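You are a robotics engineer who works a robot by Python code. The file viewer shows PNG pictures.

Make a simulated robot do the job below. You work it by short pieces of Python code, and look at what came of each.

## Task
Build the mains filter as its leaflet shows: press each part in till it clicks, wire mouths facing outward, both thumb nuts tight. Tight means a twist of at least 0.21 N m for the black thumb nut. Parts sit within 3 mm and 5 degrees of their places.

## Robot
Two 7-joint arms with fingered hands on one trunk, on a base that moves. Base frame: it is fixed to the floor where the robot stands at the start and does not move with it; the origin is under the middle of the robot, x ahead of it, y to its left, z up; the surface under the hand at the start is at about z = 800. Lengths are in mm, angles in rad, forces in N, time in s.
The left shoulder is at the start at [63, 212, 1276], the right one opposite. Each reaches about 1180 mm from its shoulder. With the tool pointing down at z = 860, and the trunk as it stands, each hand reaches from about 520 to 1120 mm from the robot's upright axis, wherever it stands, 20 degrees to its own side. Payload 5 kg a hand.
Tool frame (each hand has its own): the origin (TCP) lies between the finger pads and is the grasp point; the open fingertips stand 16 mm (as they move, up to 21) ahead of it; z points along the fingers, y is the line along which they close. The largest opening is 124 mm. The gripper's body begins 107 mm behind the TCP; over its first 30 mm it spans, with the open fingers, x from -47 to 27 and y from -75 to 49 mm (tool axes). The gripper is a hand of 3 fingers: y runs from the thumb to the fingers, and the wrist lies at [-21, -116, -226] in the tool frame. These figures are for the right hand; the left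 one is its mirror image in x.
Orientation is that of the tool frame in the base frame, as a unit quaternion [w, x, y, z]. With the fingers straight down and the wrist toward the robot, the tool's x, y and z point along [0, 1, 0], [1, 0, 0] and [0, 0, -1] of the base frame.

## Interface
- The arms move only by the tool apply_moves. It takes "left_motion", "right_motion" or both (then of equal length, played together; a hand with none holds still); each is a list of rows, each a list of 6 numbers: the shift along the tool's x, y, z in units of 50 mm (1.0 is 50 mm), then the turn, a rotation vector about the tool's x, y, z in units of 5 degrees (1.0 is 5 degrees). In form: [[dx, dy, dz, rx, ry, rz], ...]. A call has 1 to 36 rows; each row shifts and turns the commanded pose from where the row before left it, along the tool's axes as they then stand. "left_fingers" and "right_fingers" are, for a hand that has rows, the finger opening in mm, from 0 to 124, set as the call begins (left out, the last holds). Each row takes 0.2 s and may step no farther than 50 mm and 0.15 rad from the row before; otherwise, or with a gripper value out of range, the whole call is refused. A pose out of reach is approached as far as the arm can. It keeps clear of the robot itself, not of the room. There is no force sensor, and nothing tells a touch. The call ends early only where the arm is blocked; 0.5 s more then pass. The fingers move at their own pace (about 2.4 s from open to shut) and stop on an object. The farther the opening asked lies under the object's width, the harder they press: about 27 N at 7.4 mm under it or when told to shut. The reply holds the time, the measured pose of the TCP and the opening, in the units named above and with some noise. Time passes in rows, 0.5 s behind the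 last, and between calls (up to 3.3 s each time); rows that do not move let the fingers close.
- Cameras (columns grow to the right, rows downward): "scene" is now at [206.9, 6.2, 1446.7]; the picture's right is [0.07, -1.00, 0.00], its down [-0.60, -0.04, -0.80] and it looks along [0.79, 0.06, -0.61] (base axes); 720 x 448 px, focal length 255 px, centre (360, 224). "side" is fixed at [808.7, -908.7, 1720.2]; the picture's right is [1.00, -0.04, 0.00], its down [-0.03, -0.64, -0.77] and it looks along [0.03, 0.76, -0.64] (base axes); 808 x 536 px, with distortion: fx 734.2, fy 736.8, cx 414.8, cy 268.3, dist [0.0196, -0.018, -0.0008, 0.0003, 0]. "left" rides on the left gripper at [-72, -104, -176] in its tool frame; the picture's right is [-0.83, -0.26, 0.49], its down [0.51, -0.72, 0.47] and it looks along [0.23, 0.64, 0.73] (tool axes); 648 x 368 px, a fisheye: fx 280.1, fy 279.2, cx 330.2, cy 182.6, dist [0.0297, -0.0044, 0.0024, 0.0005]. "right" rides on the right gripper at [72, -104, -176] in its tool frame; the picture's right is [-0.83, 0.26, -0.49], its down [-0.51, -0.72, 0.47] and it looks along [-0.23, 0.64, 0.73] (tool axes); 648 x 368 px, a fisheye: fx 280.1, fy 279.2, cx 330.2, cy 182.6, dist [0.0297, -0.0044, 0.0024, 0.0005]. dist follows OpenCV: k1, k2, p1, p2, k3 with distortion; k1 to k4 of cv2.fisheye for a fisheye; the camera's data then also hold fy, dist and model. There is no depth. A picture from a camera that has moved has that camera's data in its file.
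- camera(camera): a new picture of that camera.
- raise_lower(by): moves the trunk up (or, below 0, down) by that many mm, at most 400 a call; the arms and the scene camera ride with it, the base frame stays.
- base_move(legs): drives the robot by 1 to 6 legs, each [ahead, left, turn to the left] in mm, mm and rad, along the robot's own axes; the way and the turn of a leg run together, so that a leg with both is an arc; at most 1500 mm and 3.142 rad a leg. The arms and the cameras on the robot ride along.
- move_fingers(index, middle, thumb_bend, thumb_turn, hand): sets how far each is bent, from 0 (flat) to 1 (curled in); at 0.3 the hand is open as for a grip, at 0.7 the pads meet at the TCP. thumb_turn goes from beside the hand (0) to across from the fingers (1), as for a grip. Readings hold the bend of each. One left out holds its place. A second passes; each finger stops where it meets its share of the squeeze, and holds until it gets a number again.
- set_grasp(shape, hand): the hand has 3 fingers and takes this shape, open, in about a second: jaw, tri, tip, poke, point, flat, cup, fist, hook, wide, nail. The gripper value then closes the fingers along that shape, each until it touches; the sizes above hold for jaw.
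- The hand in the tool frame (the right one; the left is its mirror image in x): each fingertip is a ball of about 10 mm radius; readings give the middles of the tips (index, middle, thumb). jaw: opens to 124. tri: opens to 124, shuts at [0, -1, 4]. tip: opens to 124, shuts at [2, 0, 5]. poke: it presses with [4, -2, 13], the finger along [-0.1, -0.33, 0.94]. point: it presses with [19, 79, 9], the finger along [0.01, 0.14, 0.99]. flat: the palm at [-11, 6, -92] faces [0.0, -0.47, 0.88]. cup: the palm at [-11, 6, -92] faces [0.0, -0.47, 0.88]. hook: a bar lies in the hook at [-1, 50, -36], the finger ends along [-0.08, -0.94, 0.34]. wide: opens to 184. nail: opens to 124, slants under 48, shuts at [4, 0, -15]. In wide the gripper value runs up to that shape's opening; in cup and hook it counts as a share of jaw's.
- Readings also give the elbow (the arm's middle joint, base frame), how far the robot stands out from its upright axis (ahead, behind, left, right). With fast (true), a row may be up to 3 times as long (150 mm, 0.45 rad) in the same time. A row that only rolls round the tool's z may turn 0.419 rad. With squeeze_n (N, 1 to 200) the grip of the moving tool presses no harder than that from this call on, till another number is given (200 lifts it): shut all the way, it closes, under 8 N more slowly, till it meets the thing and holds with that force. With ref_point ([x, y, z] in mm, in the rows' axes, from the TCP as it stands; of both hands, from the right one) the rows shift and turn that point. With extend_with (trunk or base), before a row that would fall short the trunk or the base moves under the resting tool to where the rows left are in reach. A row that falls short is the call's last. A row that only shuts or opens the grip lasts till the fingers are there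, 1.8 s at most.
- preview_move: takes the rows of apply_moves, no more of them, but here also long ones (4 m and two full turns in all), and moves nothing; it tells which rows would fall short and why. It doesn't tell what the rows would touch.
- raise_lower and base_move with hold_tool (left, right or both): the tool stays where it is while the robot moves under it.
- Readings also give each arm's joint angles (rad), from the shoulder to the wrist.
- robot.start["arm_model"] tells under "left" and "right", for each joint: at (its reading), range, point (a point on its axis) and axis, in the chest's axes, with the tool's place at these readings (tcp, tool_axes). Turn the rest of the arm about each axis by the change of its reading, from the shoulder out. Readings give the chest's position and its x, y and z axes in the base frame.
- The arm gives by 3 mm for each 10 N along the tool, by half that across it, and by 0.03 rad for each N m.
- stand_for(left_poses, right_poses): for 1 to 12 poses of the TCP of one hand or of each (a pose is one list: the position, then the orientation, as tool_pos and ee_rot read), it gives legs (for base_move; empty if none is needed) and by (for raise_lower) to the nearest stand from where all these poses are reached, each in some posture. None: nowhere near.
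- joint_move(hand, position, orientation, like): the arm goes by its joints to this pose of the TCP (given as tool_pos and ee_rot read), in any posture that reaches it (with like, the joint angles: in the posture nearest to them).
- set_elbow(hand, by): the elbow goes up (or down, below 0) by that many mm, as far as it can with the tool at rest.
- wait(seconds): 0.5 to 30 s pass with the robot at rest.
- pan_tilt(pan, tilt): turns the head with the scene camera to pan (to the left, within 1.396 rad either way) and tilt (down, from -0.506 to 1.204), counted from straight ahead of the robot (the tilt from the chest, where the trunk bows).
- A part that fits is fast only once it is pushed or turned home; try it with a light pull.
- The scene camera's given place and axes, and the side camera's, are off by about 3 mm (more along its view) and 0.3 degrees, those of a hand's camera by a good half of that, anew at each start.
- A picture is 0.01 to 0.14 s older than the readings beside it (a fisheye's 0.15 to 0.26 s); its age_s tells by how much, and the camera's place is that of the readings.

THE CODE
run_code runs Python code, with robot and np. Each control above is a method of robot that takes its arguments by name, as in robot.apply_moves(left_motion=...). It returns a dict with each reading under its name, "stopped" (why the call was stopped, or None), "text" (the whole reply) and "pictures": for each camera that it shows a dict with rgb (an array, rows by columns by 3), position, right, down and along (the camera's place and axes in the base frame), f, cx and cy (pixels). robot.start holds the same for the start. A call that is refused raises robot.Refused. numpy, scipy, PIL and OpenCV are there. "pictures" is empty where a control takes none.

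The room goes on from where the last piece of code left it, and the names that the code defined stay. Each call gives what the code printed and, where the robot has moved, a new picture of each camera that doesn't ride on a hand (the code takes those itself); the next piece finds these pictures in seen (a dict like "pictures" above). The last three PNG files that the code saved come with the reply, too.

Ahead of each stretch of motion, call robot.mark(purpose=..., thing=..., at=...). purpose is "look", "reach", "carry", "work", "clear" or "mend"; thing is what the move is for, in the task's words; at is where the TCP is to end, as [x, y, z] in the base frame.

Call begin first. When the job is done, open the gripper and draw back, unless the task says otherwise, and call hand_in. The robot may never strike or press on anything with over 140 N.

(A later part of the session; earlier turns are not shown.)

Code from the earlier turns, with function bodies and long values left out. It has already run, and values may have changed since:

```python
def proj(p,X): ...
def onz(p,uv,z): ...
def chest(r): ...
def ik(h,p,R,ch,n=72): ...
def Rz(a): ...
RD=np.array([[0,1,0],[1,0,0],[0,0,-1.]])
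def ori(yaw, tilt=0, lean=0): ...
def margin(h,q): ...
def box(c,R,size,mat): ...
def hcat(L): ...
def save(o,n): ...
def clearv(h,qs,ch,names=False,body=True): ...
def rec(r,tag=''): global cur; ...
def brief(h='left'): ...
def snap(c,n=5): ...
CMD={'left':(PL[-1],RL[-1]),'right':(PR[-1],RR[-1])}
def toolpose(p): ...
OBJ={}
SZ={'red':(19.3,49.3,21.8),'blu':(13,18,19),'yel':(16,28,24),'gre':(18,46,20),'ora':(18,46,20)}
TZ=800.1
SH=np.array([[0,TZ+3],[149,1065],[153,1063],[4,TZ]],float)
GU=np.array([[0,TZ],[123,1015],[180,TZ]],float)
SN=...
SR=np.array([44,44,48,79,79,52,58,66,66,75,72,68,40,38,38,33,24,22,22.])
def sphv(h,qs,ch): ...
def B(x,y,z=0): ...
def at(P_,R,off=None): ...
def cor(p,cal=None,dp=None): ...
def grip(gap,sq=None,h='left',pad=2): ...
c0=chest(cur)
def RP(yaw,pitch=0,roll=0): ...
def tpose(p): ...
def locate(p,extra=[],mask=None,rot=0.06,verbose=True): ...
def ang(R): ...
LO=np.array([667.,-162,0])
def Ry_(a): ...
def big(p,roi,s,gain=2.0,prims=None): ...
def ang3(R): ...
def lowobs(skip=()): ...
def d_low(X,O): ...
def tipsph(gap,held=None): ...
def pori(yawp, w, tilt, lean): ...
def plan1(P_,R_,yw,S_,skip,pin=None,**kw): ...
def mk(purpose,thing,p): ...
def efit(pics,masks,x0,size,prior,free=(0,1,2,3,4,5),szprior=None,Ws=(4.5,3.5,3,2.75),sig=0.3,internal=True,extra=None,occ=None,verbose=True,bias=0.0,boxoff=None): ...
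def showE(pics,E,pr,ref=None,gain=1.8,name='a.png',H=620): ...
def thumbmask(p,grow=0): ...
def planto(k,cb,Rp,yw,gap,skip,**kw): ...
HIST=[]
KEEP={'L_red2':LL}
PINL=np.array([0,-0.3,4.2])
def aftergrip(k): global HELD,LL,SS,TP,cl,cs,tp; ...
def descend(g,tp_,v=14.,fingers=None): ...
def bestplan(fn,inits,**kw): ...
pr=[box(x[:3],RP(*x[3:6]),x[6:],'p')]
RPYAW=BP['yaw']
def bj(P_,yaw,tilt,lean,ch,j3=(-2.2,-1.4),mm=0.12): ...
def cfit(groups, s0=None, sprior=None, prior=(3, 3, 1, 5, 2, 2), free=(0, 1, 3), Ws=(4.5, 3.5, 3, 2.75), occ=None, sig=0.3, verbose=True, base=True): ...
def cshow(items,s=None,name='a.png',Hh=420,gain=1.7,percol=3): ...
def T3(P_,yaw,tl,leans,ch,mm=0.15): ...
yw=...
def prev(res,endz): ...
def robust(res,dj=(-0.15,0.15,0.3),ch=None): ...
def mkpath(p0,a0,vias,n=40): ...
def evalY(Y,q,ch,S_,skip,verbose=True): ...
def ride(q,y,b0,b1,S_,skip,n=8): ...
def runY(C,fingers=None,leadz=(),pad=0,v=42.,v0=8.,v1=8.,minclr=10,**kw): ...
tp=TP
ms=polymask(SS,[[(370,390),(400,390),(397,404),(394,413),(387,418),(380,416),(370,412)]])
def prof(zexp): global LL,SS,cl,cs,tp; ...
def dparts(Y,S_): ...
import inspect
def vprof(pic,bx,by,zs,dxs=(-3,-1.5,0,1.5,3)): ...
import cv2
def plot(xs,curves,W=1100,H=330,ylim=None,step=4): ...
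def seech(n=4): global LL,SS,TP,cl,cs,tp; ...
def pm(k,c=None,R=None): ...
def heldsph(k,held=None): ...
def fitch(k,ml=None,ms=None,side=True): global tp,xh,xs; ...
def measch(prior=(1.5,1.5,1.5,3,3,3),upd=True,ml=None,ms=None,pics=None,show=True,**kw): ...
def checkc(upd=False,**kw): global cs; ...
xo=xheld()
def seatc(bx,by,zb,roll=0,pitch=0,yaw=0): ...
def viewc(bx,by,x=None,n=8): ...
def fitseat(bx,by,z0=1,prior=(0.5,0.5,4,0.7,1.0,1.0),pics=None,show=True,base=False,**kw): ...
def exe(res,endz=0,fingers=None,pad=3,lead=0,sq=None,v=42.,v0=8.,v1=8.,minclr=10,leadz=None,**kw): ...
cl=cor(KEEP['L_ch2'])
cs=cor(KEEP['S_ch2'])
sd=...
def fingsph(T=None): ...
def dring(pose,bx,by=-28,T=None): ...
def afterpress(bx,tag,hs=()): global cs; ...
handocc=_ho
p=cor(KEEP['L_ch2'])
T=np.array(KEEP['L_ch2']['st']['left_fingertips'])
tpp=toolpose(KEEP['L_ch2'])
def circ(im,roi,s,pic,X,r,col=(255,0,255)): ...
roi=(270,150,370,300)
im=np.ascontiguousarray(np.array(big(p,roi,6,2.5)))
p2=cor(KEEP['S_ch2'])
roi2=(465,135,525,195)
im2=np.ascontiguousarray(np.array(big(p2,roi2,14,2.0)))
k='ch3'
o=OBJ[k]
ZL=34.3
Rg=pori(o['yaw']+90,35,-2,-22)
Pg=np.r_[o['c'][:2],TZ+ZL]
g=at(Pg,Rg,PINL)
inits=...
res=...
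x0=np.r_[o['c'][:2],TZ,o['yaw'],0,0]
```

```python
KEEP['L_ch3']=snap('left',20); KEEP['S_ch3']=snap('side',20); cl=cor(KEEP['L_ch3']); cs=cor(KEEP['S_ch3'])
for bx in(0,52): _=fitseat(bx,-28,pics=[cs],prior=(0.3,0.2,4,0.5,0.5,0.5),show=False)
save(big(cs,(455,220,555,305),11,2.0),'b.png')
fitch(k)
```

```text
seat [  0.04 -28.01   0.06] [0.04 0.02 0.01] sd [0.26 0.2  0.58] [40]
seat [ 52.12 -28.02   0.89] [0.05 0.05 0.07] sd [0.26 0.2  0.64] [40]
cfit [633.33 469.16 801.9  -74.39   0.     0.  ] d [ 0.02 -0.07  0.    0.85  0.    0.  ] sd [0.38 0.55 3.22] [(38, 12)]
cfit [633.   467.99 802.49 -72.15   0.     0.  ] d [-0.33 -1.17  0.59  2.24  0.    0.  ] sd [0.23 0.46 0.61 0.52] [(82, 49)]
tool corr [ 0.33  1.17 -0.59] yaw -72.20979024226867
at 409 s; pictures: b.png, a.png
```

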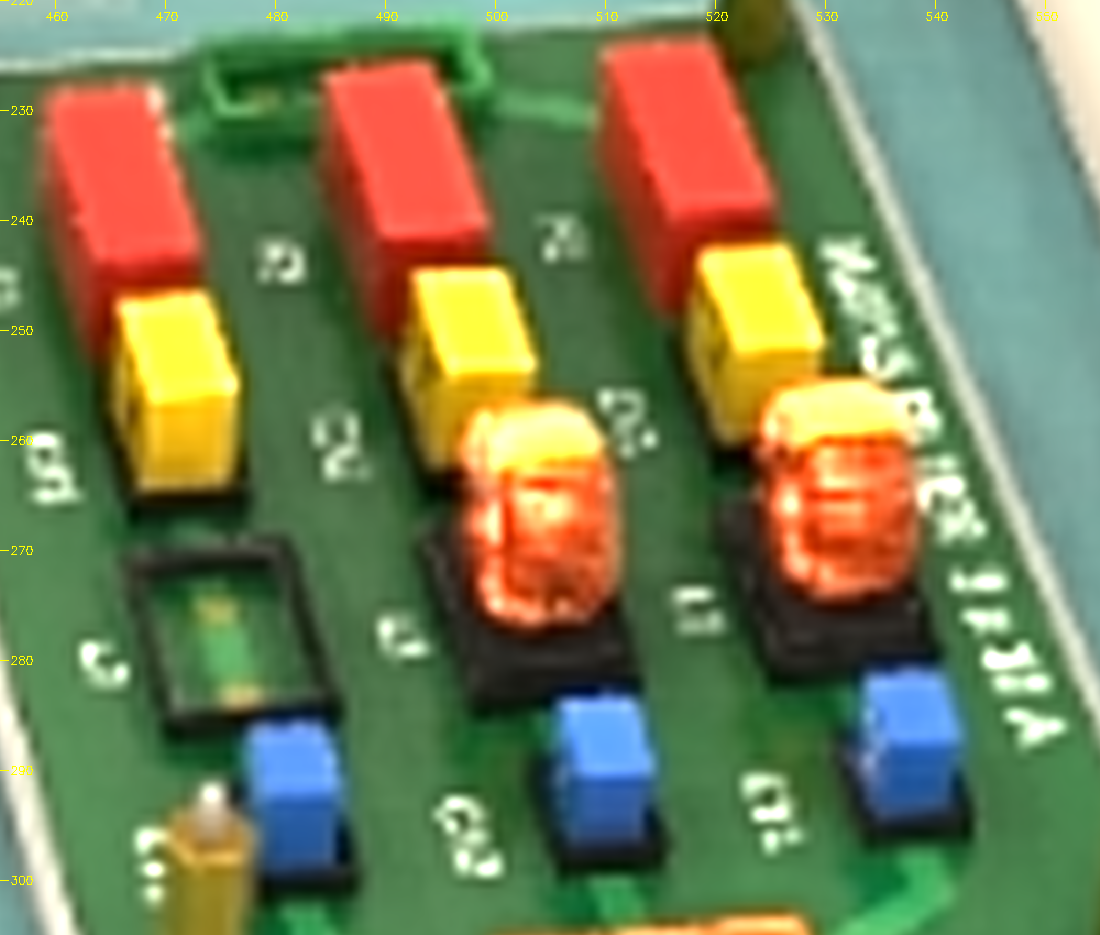

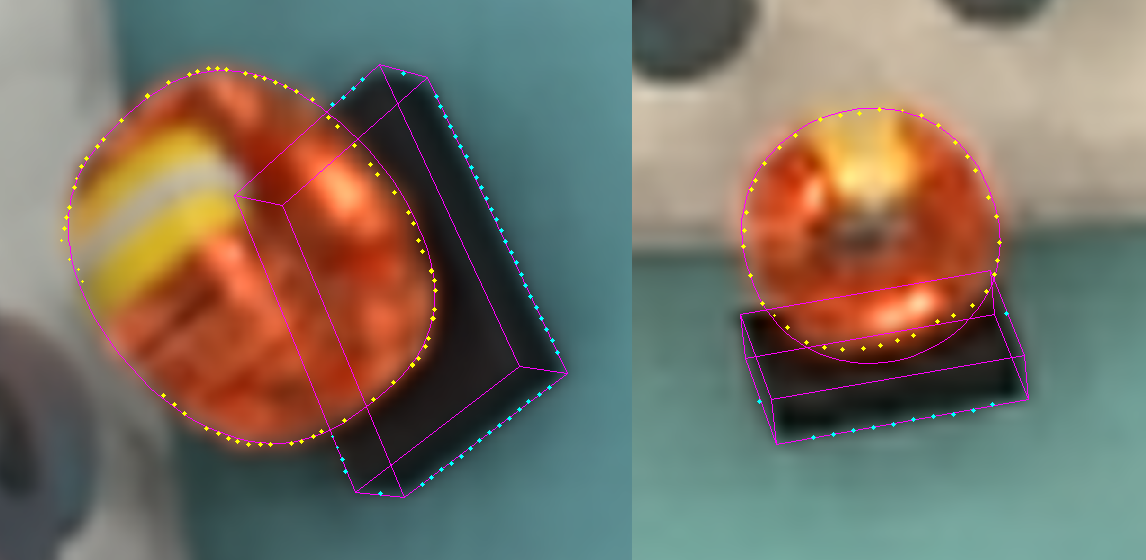

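```python
S40=snap('side',40); c40=cor(S40); locate(S40,verbose=True); c40=cor(S40)
zs=np.linspace(-10,70,321); P3=[vprof(c40,bx,-28-18.8,zs,(-4,-2,0,2,4)) if bx==52 else vprof(c40,bx,-28-18.8,zs,(-4,-2,0,2,4)) for bx in(0,52)]
Pd=[vprof(c40,bx-5,-28-18.8,zs[:120],(-4,-2,0,2)) for bx in(0,52)]
save(np.vstack([plot(zs,[p[c] for p in P3]) for c in range(2)]+[plot(zs[:120],[np.minimum(p[:3].mean(0),45) for p in Pd],step=2)]),'a.png')
save(big(c40,(490,250,545,290),20,3.5),'b.png')
```

```text
dp [ 0.23 -0.02  0.02  0.   -0.02  0.02] n 11 rms 0.17 max 0.35
at 409 s; pictures: a.png, b.png
```

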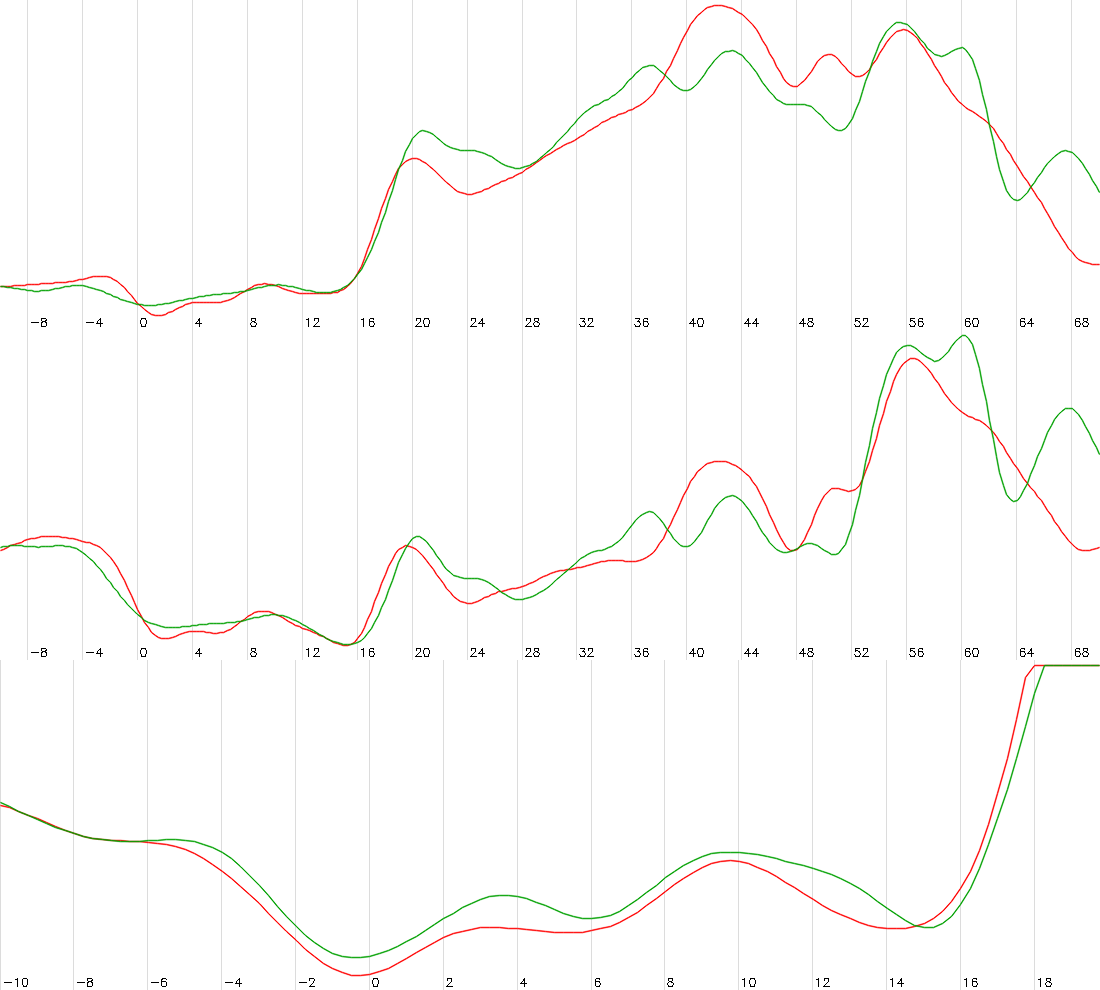

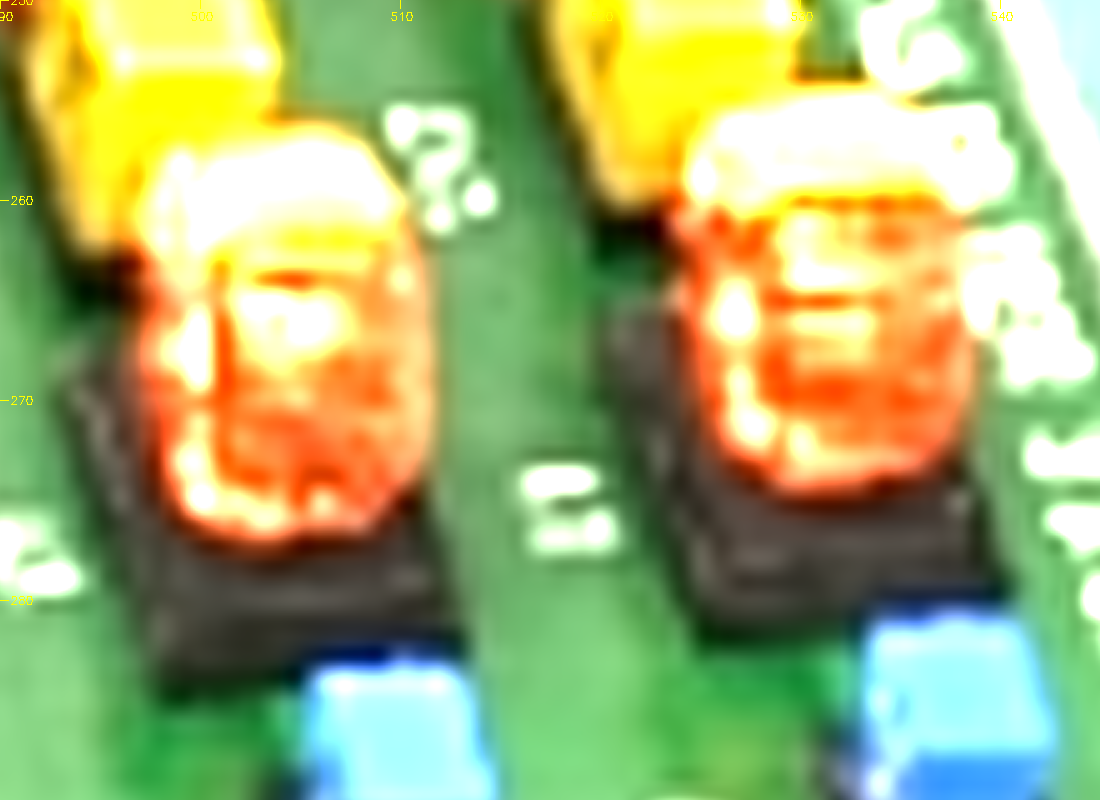

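```python
Rg=pori(o['yaw']+90-0.5,35,-2,-22); Pg=np.r_[o['c'][:2],TZ+ZL]; g=at(Pg,Rg,PINL); print(g[0]-tp[0],ang3(Rg))
descend(g,tp,fingers=44); grip(0,sq=17,pad=2); brief()
aftergrip(k); x=measch(prior=(3,3,0.8,3,2,2),pics=[cl],show=False); cshow([(x,cl,None),(x,cs,None)],Hh=560)
```

```text
[  1.26  -1.11 -32.8 ] [ 18.19  -2.36 -21.97]
t 411.7 stop None | left [633.3, 468.6, 837.9] gap 27.9 q [ 1.73  1.87 -2.31  1.8   0.19 -0.56  1.15] E [207.0, 336.4, 1345.5] clr 13 pip/Lwall chest [305.1, -340.3, 1374.9]
tool [632.4  467.68 839.48] [ 18.18  -2.35 -21.97] vs goal [-1.55 -0.03 -0.63] tips [[-1.5, 23.1, 4.6], [0.6, -25.5, 3.6]] 27.9
cfit [632.04 468.76 801.81 -71.93  -0.75  -0.14] d [-1.29 -0.4  -0.09  0.28 -0.75 -0.14] sd [0.25 0.5  0.54 0.64 0.56 0.8 ] [(58, 49)]
held [-13.02  -1.55  35.33] board [-360.06  347.37  -13.69] [-77.14  -0.75  -0.14]
at 412 s; pictures: scene, side, a.png
```

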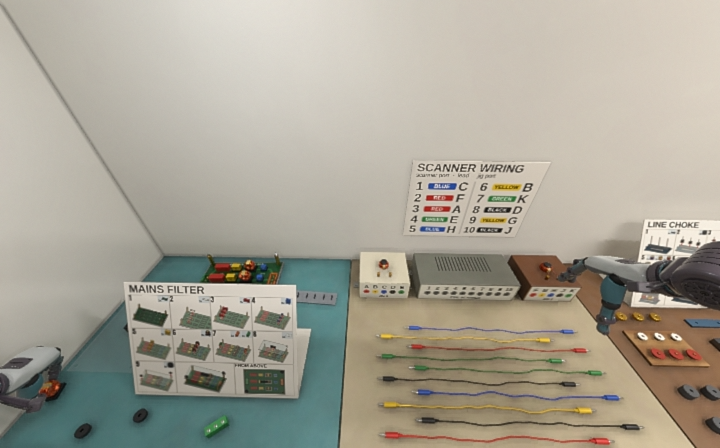

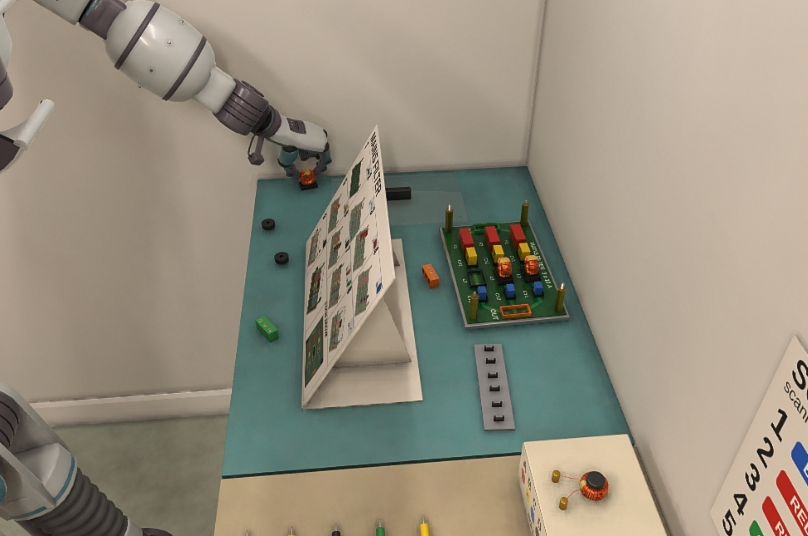

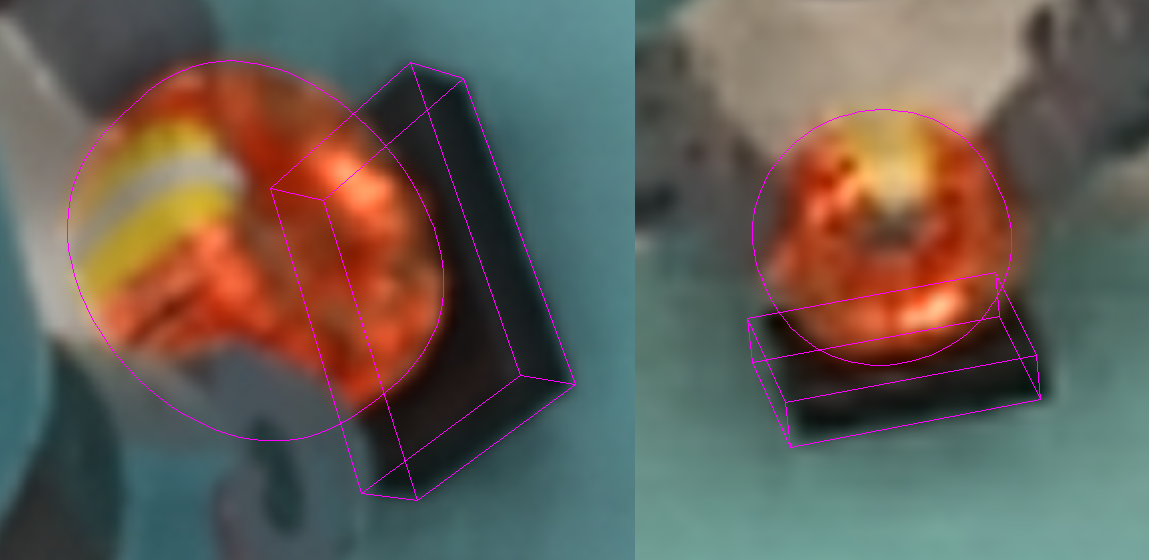

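```python
inits=[np.r_[60,60,40,70,70,-20,-6,8,90,80,70,-20,-6,8],np.r_[80,80,0,0,200,0,0,0,0,0,200,0,0,0],np.r_[40,60,80,40,60,-25,-5,8,110,90,80,-20,0,8]]
res=bestplan(lambda **kw:planto(k,B(-52,-28,0),Rz(RPYAW),96,28,('ch3',),up=(25,50),gens=60,ldes=22,**kw),inits)
robust(res); c,nm=clearv('left',res['qs'],chest(cur),True); print(nm[::3],nm[-1])
for bx in (0,): print(dring(seatc(-52,-28,0),bx))
```

```text
hand [974.15 122.52 853.17] [ 95.31  -3.09 -22.11]
cost 925 len 591 zmax 941 | clr min 13 end 19 low 21 | margin 0.22 J6max -0.56 | qend [ 1.56  0.7  -2.01  1.2   1.28 -1.72  2.13]
hand [974.15 122.52 853.17] [ 95.31  -3.09 -22.11]
cost 923 len 586 zmax 933 | clr min 13 end 19 low 21 | margin 0.22 J6max -0.56 | qend [ 1.56  0.7  -2.01  1.2   1.28 -1.72  2.13]
hand [974.15 122.52 853.17] [ 95.31  -3.09 -22.11]
cost 924 len 590 zmax 940 | clr min 13 end 19 low 21 | margin 0.23 J6max -0.56 | qend [ 1.57  0.69 -2.02  1.2   1.29 -1.71  2.13]
[[635. 467. 839.  18.  -2. -22.]
 [650. 452. 879.  22.  -1. -20.]
 [700. 405. 904.  32.   3. -13.]
 [757. 360. 926.  44.   8.  -6.]
 [798. 343. 933.  50.  14.  -5.]
 [831. 329. 930.  55.  17.  -8.]
 [873. 284. 923.  65.  15. -13.]
 [927. 202. 917.  80.   6. -18.]
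 [968. 134. 909.  93.  -2. -22.]]
c [13. 13. 15. 19. 25. 34. 43. 54. 61. 61. 50. 36. 28. 25. 28. 28. 27. 27. 29. 30. 28. 27. 27. 31. 41. 55. 70. 80. 80. 77. 58. 42. 30. 22. 19. 19.]
low [ -8.  17.  21.  26.  31.  37.  43.  49.  56.  62.  63.  61.  59.  59.  59.  59.  59.  59.  58.  59.  60.  64.  66.  52.  37.  24.  22.  26.  40.  35.  31.
  30.  30.  29.  26. -11.]
-0.15 [15. 15. 16. 21. 27. 35. 44. 55. 62. 63. 50. 36. 28. 25. 28. 28. 27. 27. 29. 30. 29. 27. 27. 31. 41. 55. 70. 86. 88. 77. 58. 42. 30. 22. 19. 19.]
0.15 [15. 15. 16. 21. 27. 35. 44. 55. 59. 61. 50. 36. 28. 25. 28. 28. 27. 27. 29. 30. 29. 27. 27. 31. 41. 55. 70. 72. 70. 73. 58. 42. 30. 22. 19. 19.]
0.3 [15. 15. 16. 21. 27. 35. 44. 55. 59. 60. 50. 36. 28. 25. 28. 28. 27. 27. 29. 30. 29. 27. 27. 31. 41. 55. 70. 65. 63. 64. 58. 42. 30. 22. 19. 19.]
['pip/Lwall', 'pip/Lwall', 'pip/Lwall', 'fore/Lwall', 'cam/leaflet', 'thumb/leaflet', 'thumb/leaflet', 'palm/leaflet', 'palm/leaflet', 'bulge/leaflet', 'cam/Bwall', 'cam/Bwall'] cam/Bwall
[33. 34. 35. 34. 37. 34. 36. 43. 50. 49. 49.]
at 412 s; pictures: none, as the robot has not moved
```

```python
prev(res,14)
mk('carry','choke',res['p1'])
exe(res,endz=14); YAW=95
x=checkc(); viewc(-52,-28,x)
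```

```text
17 every row is in reach
left fingertips at the last pose, as now bent (base frame): [[970.0, 147.0, 863.0], [987.0, 117.0, 933.0], [973.0, 99.0, 863.0]]
rows 17 minclr 15 pip/Lwall margin 0.22 dq 0.17 pred [ 1.58  0.71 -2.    1.22  1.28 -1.74  2.13]
t 416.2 stop None | left [974.1, 123.4, 867.4] gap 0.2 q [ 1.57  0.72 -1.96  1.24  1.25 -1.76  2.13] E [698.8, 166.2, 1293.3] clr 19 cam/Bwall chest [307.1, -340.7, 1373.7]
dp [-0.27  2.26 -0.35 -0.02 -0.01  0.07] n 5 rms 0.17 max 0.39
tool [974.65 124.49 867.87] [ 95.5   -2.7  -21.92] err [0.5  1.97 0.7 ] [0.19 0.39 0.2 ] tips [[-4.1, 6.5, 5.4], [-0.7, -7.0, 3.2]] gap 0.2
part in board [-51.2  -26.35  14.7 ] ang [ 0.18 -0.39 -0.2 ]
cfit [975.1  126.42 831.65   3.4    2.6    2.82] d [ 1.58  1.81  1.45 -1.99  2.99  3.01] sd [0.77 0.66 0.85 1.47 0.96 1.5 ] [(36, 35), (10, 7)]
board [-49.46 -24.69  16.15] [-1.8   2.6   2.82]
at 416 s; pictures: scene, side, a.png, b.png
```

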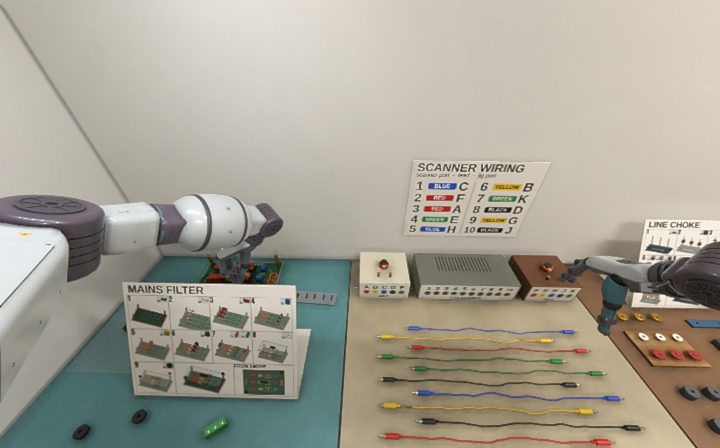

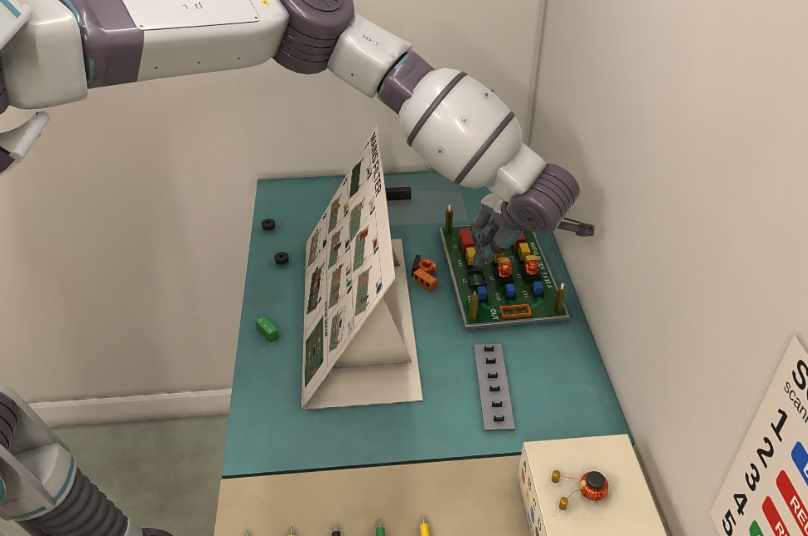

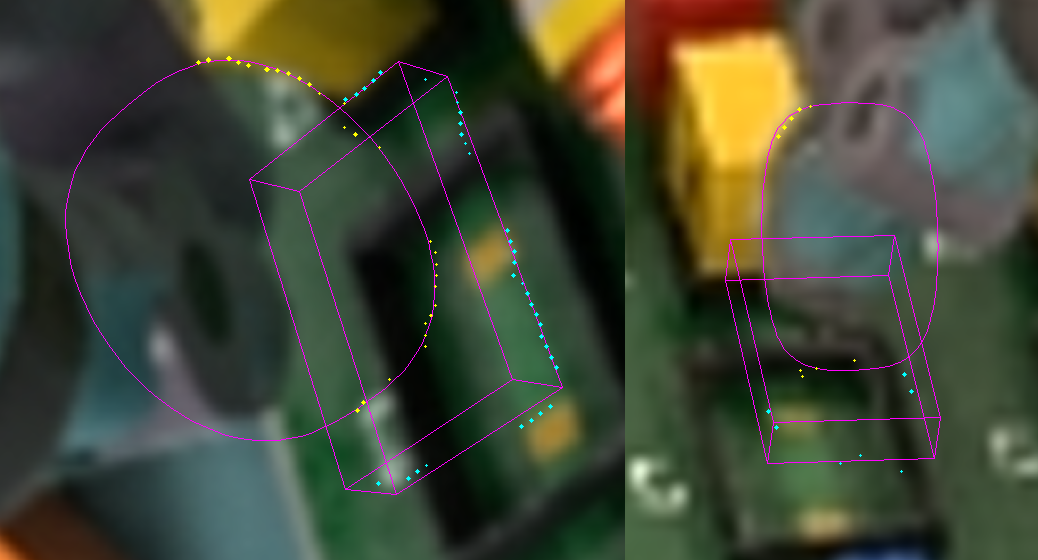

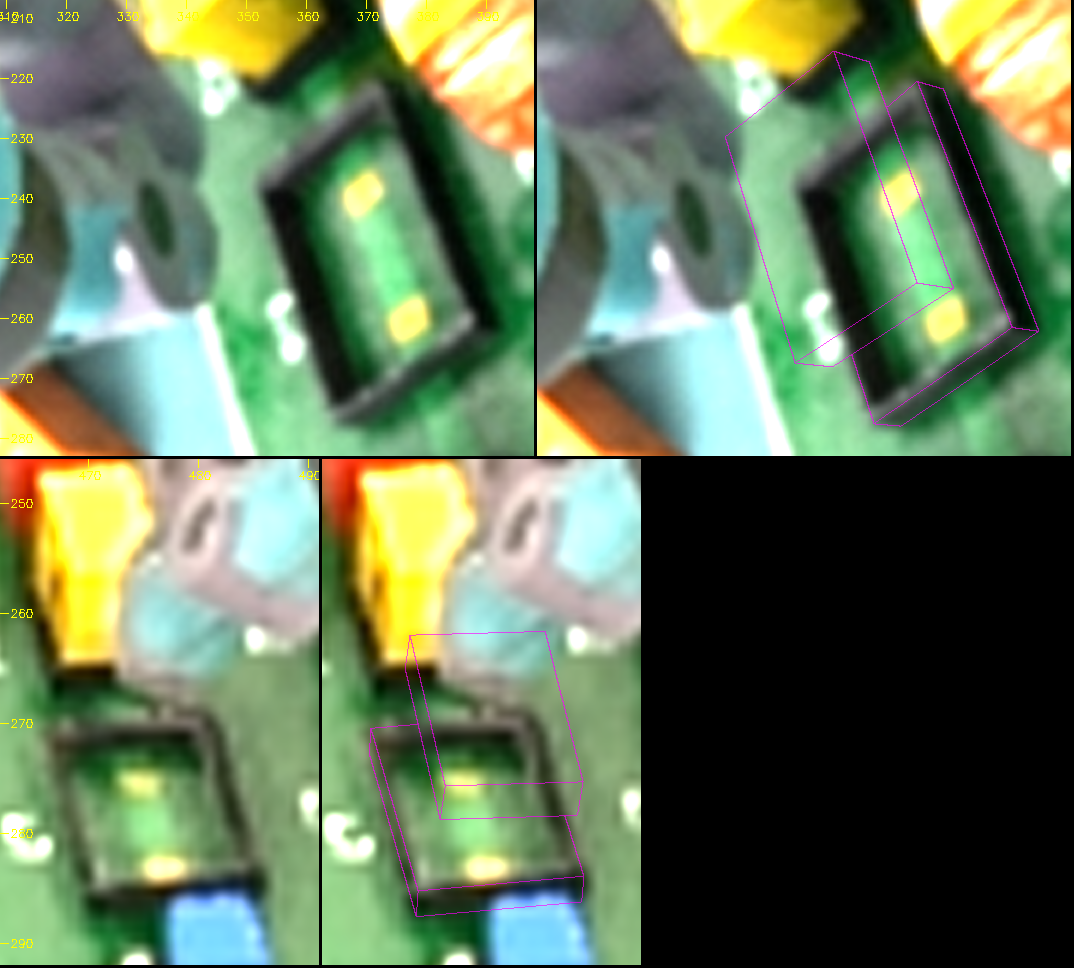

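```python
mk('mend','choke',CMD['left'][0])
LL=snap('left',16); locate(LL); cl=cor(LL); tp=tpose(LL); SS=snap('side',24); cs=cor(SS); KEEP['L_drop']=LL; KEEP['S_drop']=SS
save(hcat([big(cor(KEEP['S_ch3']),(400,245,450,300),14,1.8),big(cs,(400,245,450,300),14,1.8)]),'a.png')
save(big(cl,(0,0,648,368),2,1.5),'b.png')
save(big(cl,(200,240,360,368),8,1.8),'c.png')
```

```text
dp [-0.35  2.25 -0.53 -0.02 -0.01  0.08] n 7 rms 0.16 max 0.42
at 416 s; pictures: a.png, b.png, c.png
```

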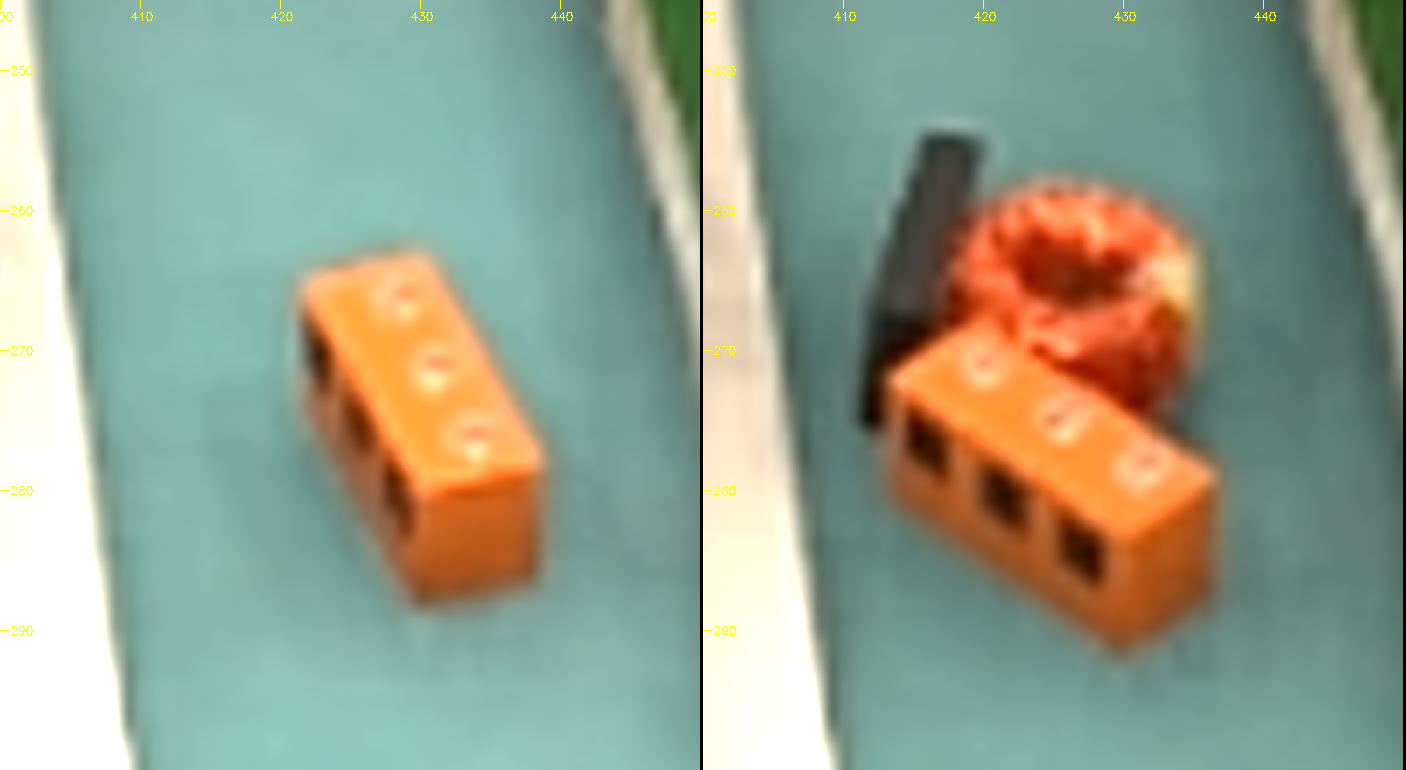

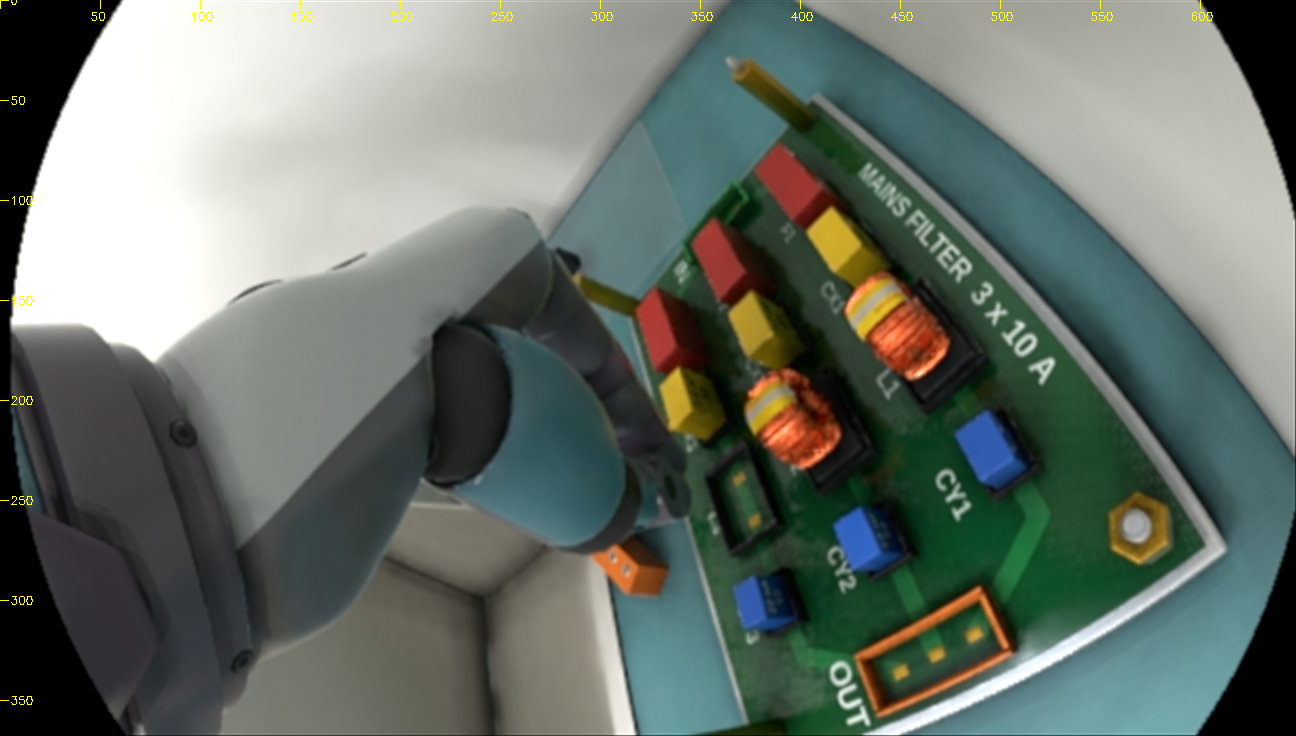

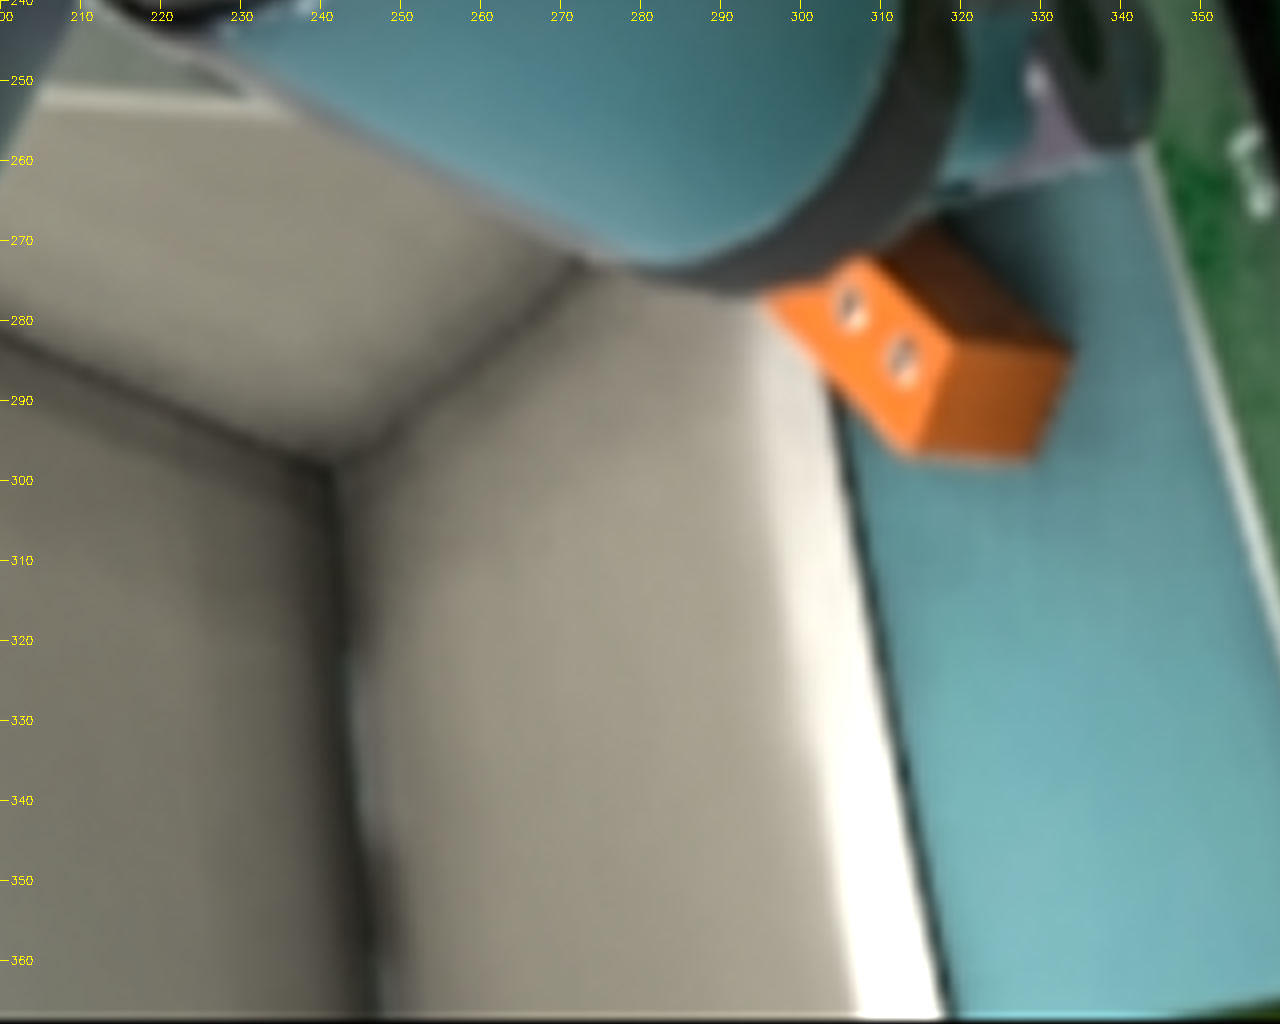

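```python
locate(SS,verbose=True); cs=cor(SS)
_ho=handocc; handocc=lambda p,X:False
pt=[onz(cs,np.array(u,float),TZ+22) for u in ((413,272),(420.2,267.5),(436.6,279),(429.6,283.4))]; print(np.round(pt,1))
c0=np.mean(pt,0); yw=np.degrees(np.arctan2(*(pt[1]-pt[0]+pt[2]-pt[3])[[1,0]])); print(c0,yw)
ms=np.ones(SS['rgb'].shape[:2],np.uint8); cv2.fillPoly(ms,[np.array([[405,250],[440,250],[440,275],[432,276],[421,267],[413,273],[411,277],[405,277]])],0)
xo,Eo,sd=efit([cs,cl],[ms,thumbmask(LL)],np.r_[c0[:2],TZ+11,yw,0,0],(18,46,22),[2,2,0.3,4,1,1],free=(0,1,2,3),szprior=1.5,verbose=False); print(xo,sd)
showE([cl,cs],Eo,[box(xo[:3],Rz(xo[3]),xo[6:],'p')])
pr=[onz(cs,np.array(u,float),TZ+23.5) for u in ((415.4,254.3),(419.9,254.7),(416.6,267.4),(412,267))]; print(np.round(pr,1)); print(onz(cs,np.array([426.3,263.6]),TZ+20))
handocc=_ho
```

```text
dp [ 0.2   0.1   0.01 -0.   -0.02  0.02] n 8 rms 0.18 max 0.36
[[[855.2 139.1 823.9]]

 [[869.4 151.7 823.9]]

 [[898.4 117.4 823.9]]

 [[884.6 105.5 823.9]]]
Traceback (most recent call last):
  File "code337", line 4, in <module>
    c0=np.mean(pt,0); yw=np.degrees(np.arctan2(*(pt[1]-pt[0]+pt[2]-pt[3])[[1,0]])); print(c0,yw)
                                                ~~~~~~~~~~~~~~~~~~~~~~~~~^^^^^^^
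IndexError: index 1 is out of bounds for axis 0 with size 1
at 416 s; pictures: none, as the robot has not moved
```

```python
pt=np.array(pt)[:,0]; c0=np.mean(pt,0); yw=np.degrees(np.arctan2(*(pt[1]-pt[0]+pt[2]-pt[3])[[1,0]])); print(c0,yw)
ms=np.ones(SS['rgb'].shape[:2],np.uint8); cv2.fillPoly(ms,[np.array([[405,250],[440,250],[440,275],[432,276],[421,267],[413,273],[411,277],[405,277]])],0)
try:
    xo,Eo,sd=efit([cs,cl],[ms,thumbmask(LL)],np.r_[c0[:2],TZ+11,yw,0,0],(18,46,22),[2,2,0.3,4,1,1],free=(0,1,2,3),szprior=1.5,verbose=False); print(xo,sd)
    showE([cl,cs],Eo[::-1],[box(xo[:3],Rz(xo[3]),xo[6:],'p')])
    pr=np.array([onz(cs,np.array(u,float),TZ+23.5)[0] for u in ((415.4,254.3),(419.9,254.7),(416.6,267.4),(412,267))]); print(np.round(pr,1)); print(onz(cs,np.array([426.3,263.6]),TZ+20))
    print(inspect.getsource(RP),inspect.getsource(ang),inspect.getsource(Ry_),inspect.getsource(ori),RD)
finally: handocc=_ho
```

```text
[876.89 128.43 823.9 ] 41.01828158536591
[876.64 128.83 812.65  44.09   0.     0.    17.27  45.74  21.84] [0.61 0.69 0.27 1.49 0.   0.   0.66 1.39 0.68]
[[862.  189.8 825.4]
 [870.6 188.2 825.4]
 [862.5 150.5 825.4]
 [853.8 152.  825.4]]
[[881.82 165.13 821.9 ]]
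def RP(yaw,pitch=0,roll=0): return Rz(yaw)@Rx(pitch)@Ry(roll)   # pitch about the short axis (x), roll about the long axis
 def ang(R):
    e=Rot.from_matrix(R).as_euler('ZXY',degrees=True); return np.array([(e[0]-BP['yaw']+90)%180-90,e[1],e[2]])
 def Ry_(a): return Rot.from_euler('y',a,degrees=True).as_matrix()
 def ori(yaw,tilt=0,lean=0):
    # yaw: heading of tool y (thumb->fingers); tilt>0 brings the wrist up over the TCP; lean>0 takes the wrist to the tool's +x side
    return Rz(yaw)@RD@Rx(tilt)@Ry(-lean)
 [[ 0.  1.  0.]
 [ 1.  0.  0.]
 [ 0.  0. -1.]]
at 416 s; pictures: a.png
```

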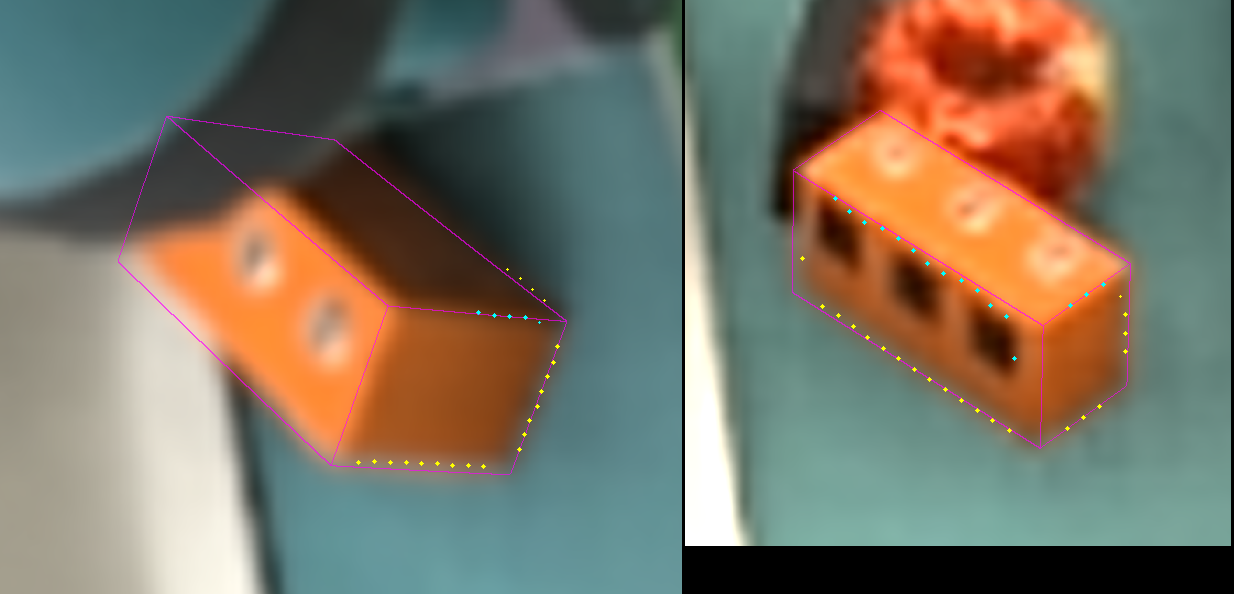

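```python
OBJ['orange']['c']=np.array([876.7,128.6,TZ+11]); OBJ['orange']['yaw']=42.3; SZ['ora']=np.array([17.8,46,22.]); SZ['gre']=np.array([17.8,46,22.])
ms=np.ones(SS['rgb'].shape[:2],np.uint8); cv2.fillPoly(ms,[np.array([[412,271],[420,266],[438,277],[438,295],[412,295]])],0)
X,_,E,sd=cfit([(np.r_[858.3,171,TZ+11.9,-12,0,93.5],[cs],[ms])],free=(0,1,3),prior=(3,3,1,5,2,2)); xl=X[0]; cshow([(xl,cs,E[0][0])],Hh=600)
Rl=RP(*xl[3:6]); rc=xl[:3]+Rl@[0,0,25.2]; print('ring centre',rc)
ch=chest(cur); leans=(-55,-50,-45,-40,-30,-20,20,30,40,45,50,55,60); print(leans)
for nm,P_ in (('here',rc+[0,0,2]),('+35',rc+[7,34,2]),('+70',rc+[12,68,2])):
    for yaw in (78,-102):
        print(nm,yaw,T3(P_,yaw,-2,leans,ch))
print(SH,LO,GU)
```

```text
cfit [857.5  171.68 813.8  -14.21   0.    93.5 ] d [-0.8   0.68  0.   -2.21  0.    0.  ] sd [0.32 0.9  1.46] [(26, 10)]
ring centre [881.89 165.51 812.26]
(-55, -50, -45, -40, -30, -20, 20, 30, 40, 45, 50, 55, 60)
here 78   -   8  -0  -2 -12 -17 -35 -23   -   -   - -37 -38
here -102   -   -   - -20  -1  -9   6  16   -   -   -   -   -
+35 78   -  10   1  -1 -10 -16 -42 -31 -36   -   - -40 -39
+35 -102   -   -   -  -4  10  18  10   -   -   -   -   -   -
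+70 78  16  11   7  -0  -4 -15 -41 -42   -   -   - -30 -28
+70 -102   -   -   -  23  31  39  10   -   -   -   -   -   -
[[   0.   803.1]
 [ 149.  1065. ]
 [ 153.  1063. ]
 [   4.   800.1]] [ 667. -162.    0.] [[   0.   800.1]
 [ 123.  1015. ]
 [ 180.   800.1]]
at 416 s; pictures: a.png
```

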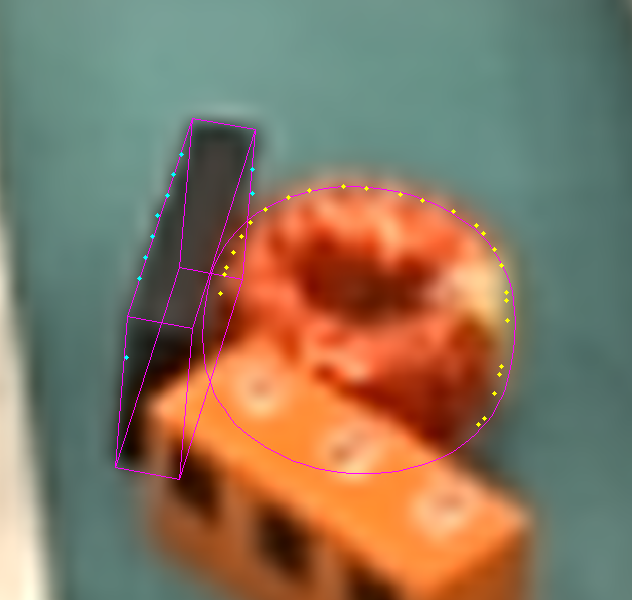

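```python
def bjx(P_,yaw,tilt,lean,ch,j3=(-2.35,-0.6),mm=0.12,skip=('ch3','orange'),pin=None):
    p,R=at(P_,ori(yaw,tilt,lean),PINL if pin is None else pin); qs=ik('left',p,R,ch,120)
    if not len(qs): return None
    qs=qs[(margin('left',qs)>mm)&(qs[:,5]<-0.2)&(qs[:,3]>0.3)&(qs[:,2]>j3[0])&(qs[:,2]<j3[1])&(qs[:,0]>0)]
    if not len(qs): return None
    c,nm=clearv('left',qs,ch,True); i=c.argmax(); X=sphv('left',qs[i:i+1],ch)[0]; dl=(d_low(X,lowobs(skip))-SR)[12:]; j=dl.argmin()
    return c[i],nm[i],qs[i],dl[j],SN[12+j]
def row(P_,yaw,tl,leans,ch,**kw):
    for l in leans:
        r=bjx(P_,yaw,tl,l,ch,**kw)
        print('  yaw',yaw,'lean',l,'-' if r is None else '%3.0f %-14s low %3.0f %-7s %s'%(r[0],r[1],r[3],r[4],r[2]))
pn=xl[:3]+Rl@[0,0,14.5]; pn[2]=TZ+14; print(pn)
row(pn,-104,-2,(0,10,20,25,30,35,40,45,50),ch); row(pn,76,-2,(-55,-50,-40,-30,-20,0),ch)
print('terminal'); row(np.r_[883,122,TZ+17],-135,-2,(-20,-10,0,10,20,30),ch)
```

```text
[871.53 168.13 815.9 ]
  yaw -104 lean 0   3 bulge/leaflet  low  50 thumb   [ 1.67  1.04 -2.3   1.22  2.63 -1.11 -2.19]
  yaw -104 lean 10  10 bulge/leaflet  low  44 thumb   [ 1.65  0.95 -2.32  1.1   2.62 -1.26 -2.09]
  yaw -104 lean 20  21 bulge/leaflet  low  41 thumb   [ 1.59  0.84 -2.32  0.94  2.63 -1.42 -2.01]
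  yaw -104 lean 25  25 bulge/leaflet  low  40 thumb   [ 1.57  0.78 -2.35  0.85  2.66 -1.51 -1.99]
  yaw -104 lean 30  25 bulge/leaflet  low  39 knuckle [ 1.51  0.73 -2.31  0.74  2.63 -1.61 -1.95]
  yaw -104 lean 35  30 bulge/leaflet  low  32 knuckle [ 1.47  0.66 -2.33  0.61  2.66 -1.72 -1.94]
  yaw -104 lean 40  32 fore/leaflet   low  24 palm    [ 1.39  0.57 -2.34  0.42  2.68 -1.85 -1.94]
  yaw -104 lean 45 -
  yaw -104 lean 50 -
  yaw 76 lean -55  19 bulge/leaflet  low   3 knuckle [ 1.56  0.6  -2.32  1.15  1.36 -1.79  1.65]
  yaw 76 lean -50  18 bulge/leaflet  low  10 knuckle [ 1.61  0.64 -2.34  1.23  1.36 -1.72  1.73]
  yaw 76 lean -40  12 bulge/leaflet  low  26 knuckle [ 1.66  0.72 -2.34  1.38  1.3  -1.63  1.88]
  yaw 76 lean -30   1 bulge/leaflet  low  39 pip     [ 1.7   0.81 -2.33  1.51  1.2  -1.54  2.03]
  yaw 76 lean -20  -4 bulge/leaflet  low  45 pip     [ 1.72  0.9  -2.32  1.63  1.08 -1.47  2.17]
  yaw 76 lean 0 -27 wrist/leaflet  low  58 pip     [ 0.47  1.   -0.66  1.82  0.32 -1.67  1.89]
terminal
  yaw -135 lean -20  -0 bulge/leaflet  low  66 thumb   [ 1.67  1.02 -2.3   1.26  2.63 -1.18 -2.78]
  yaw -135 lean -10  14 bulge/leaflet  low  63 thumb   [ 1.67  0.96 -2.28  1.23  2.51 -1.24 -2.59]
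  yaw -135 lean 0  32 bulge/leaflet  low  58 thumb   [ 1.68  0.88 -2.32  1.19  2.46 -1.31 -2.45]
  yaw -135 lean 10  47 bulge/leaflet  low  54 thumb   [ 1.67  0.79 -2.34  1.12  2.42 -1.4  -2.33]
  yaw -135 lean 20  49 bulge/leaflet  low  50 thumb   [ 1.62  0.72 -2.3   1.02  2.35 -1.53 -2.21]
  yaw -135 lean 30  47 wrist/Bwall    low  33 palm    [ 1.57  0.63 -2.31  0.91  2.32 -1.65 -2.13]
at 416 s; pictures: none, as the robot has not moved
```

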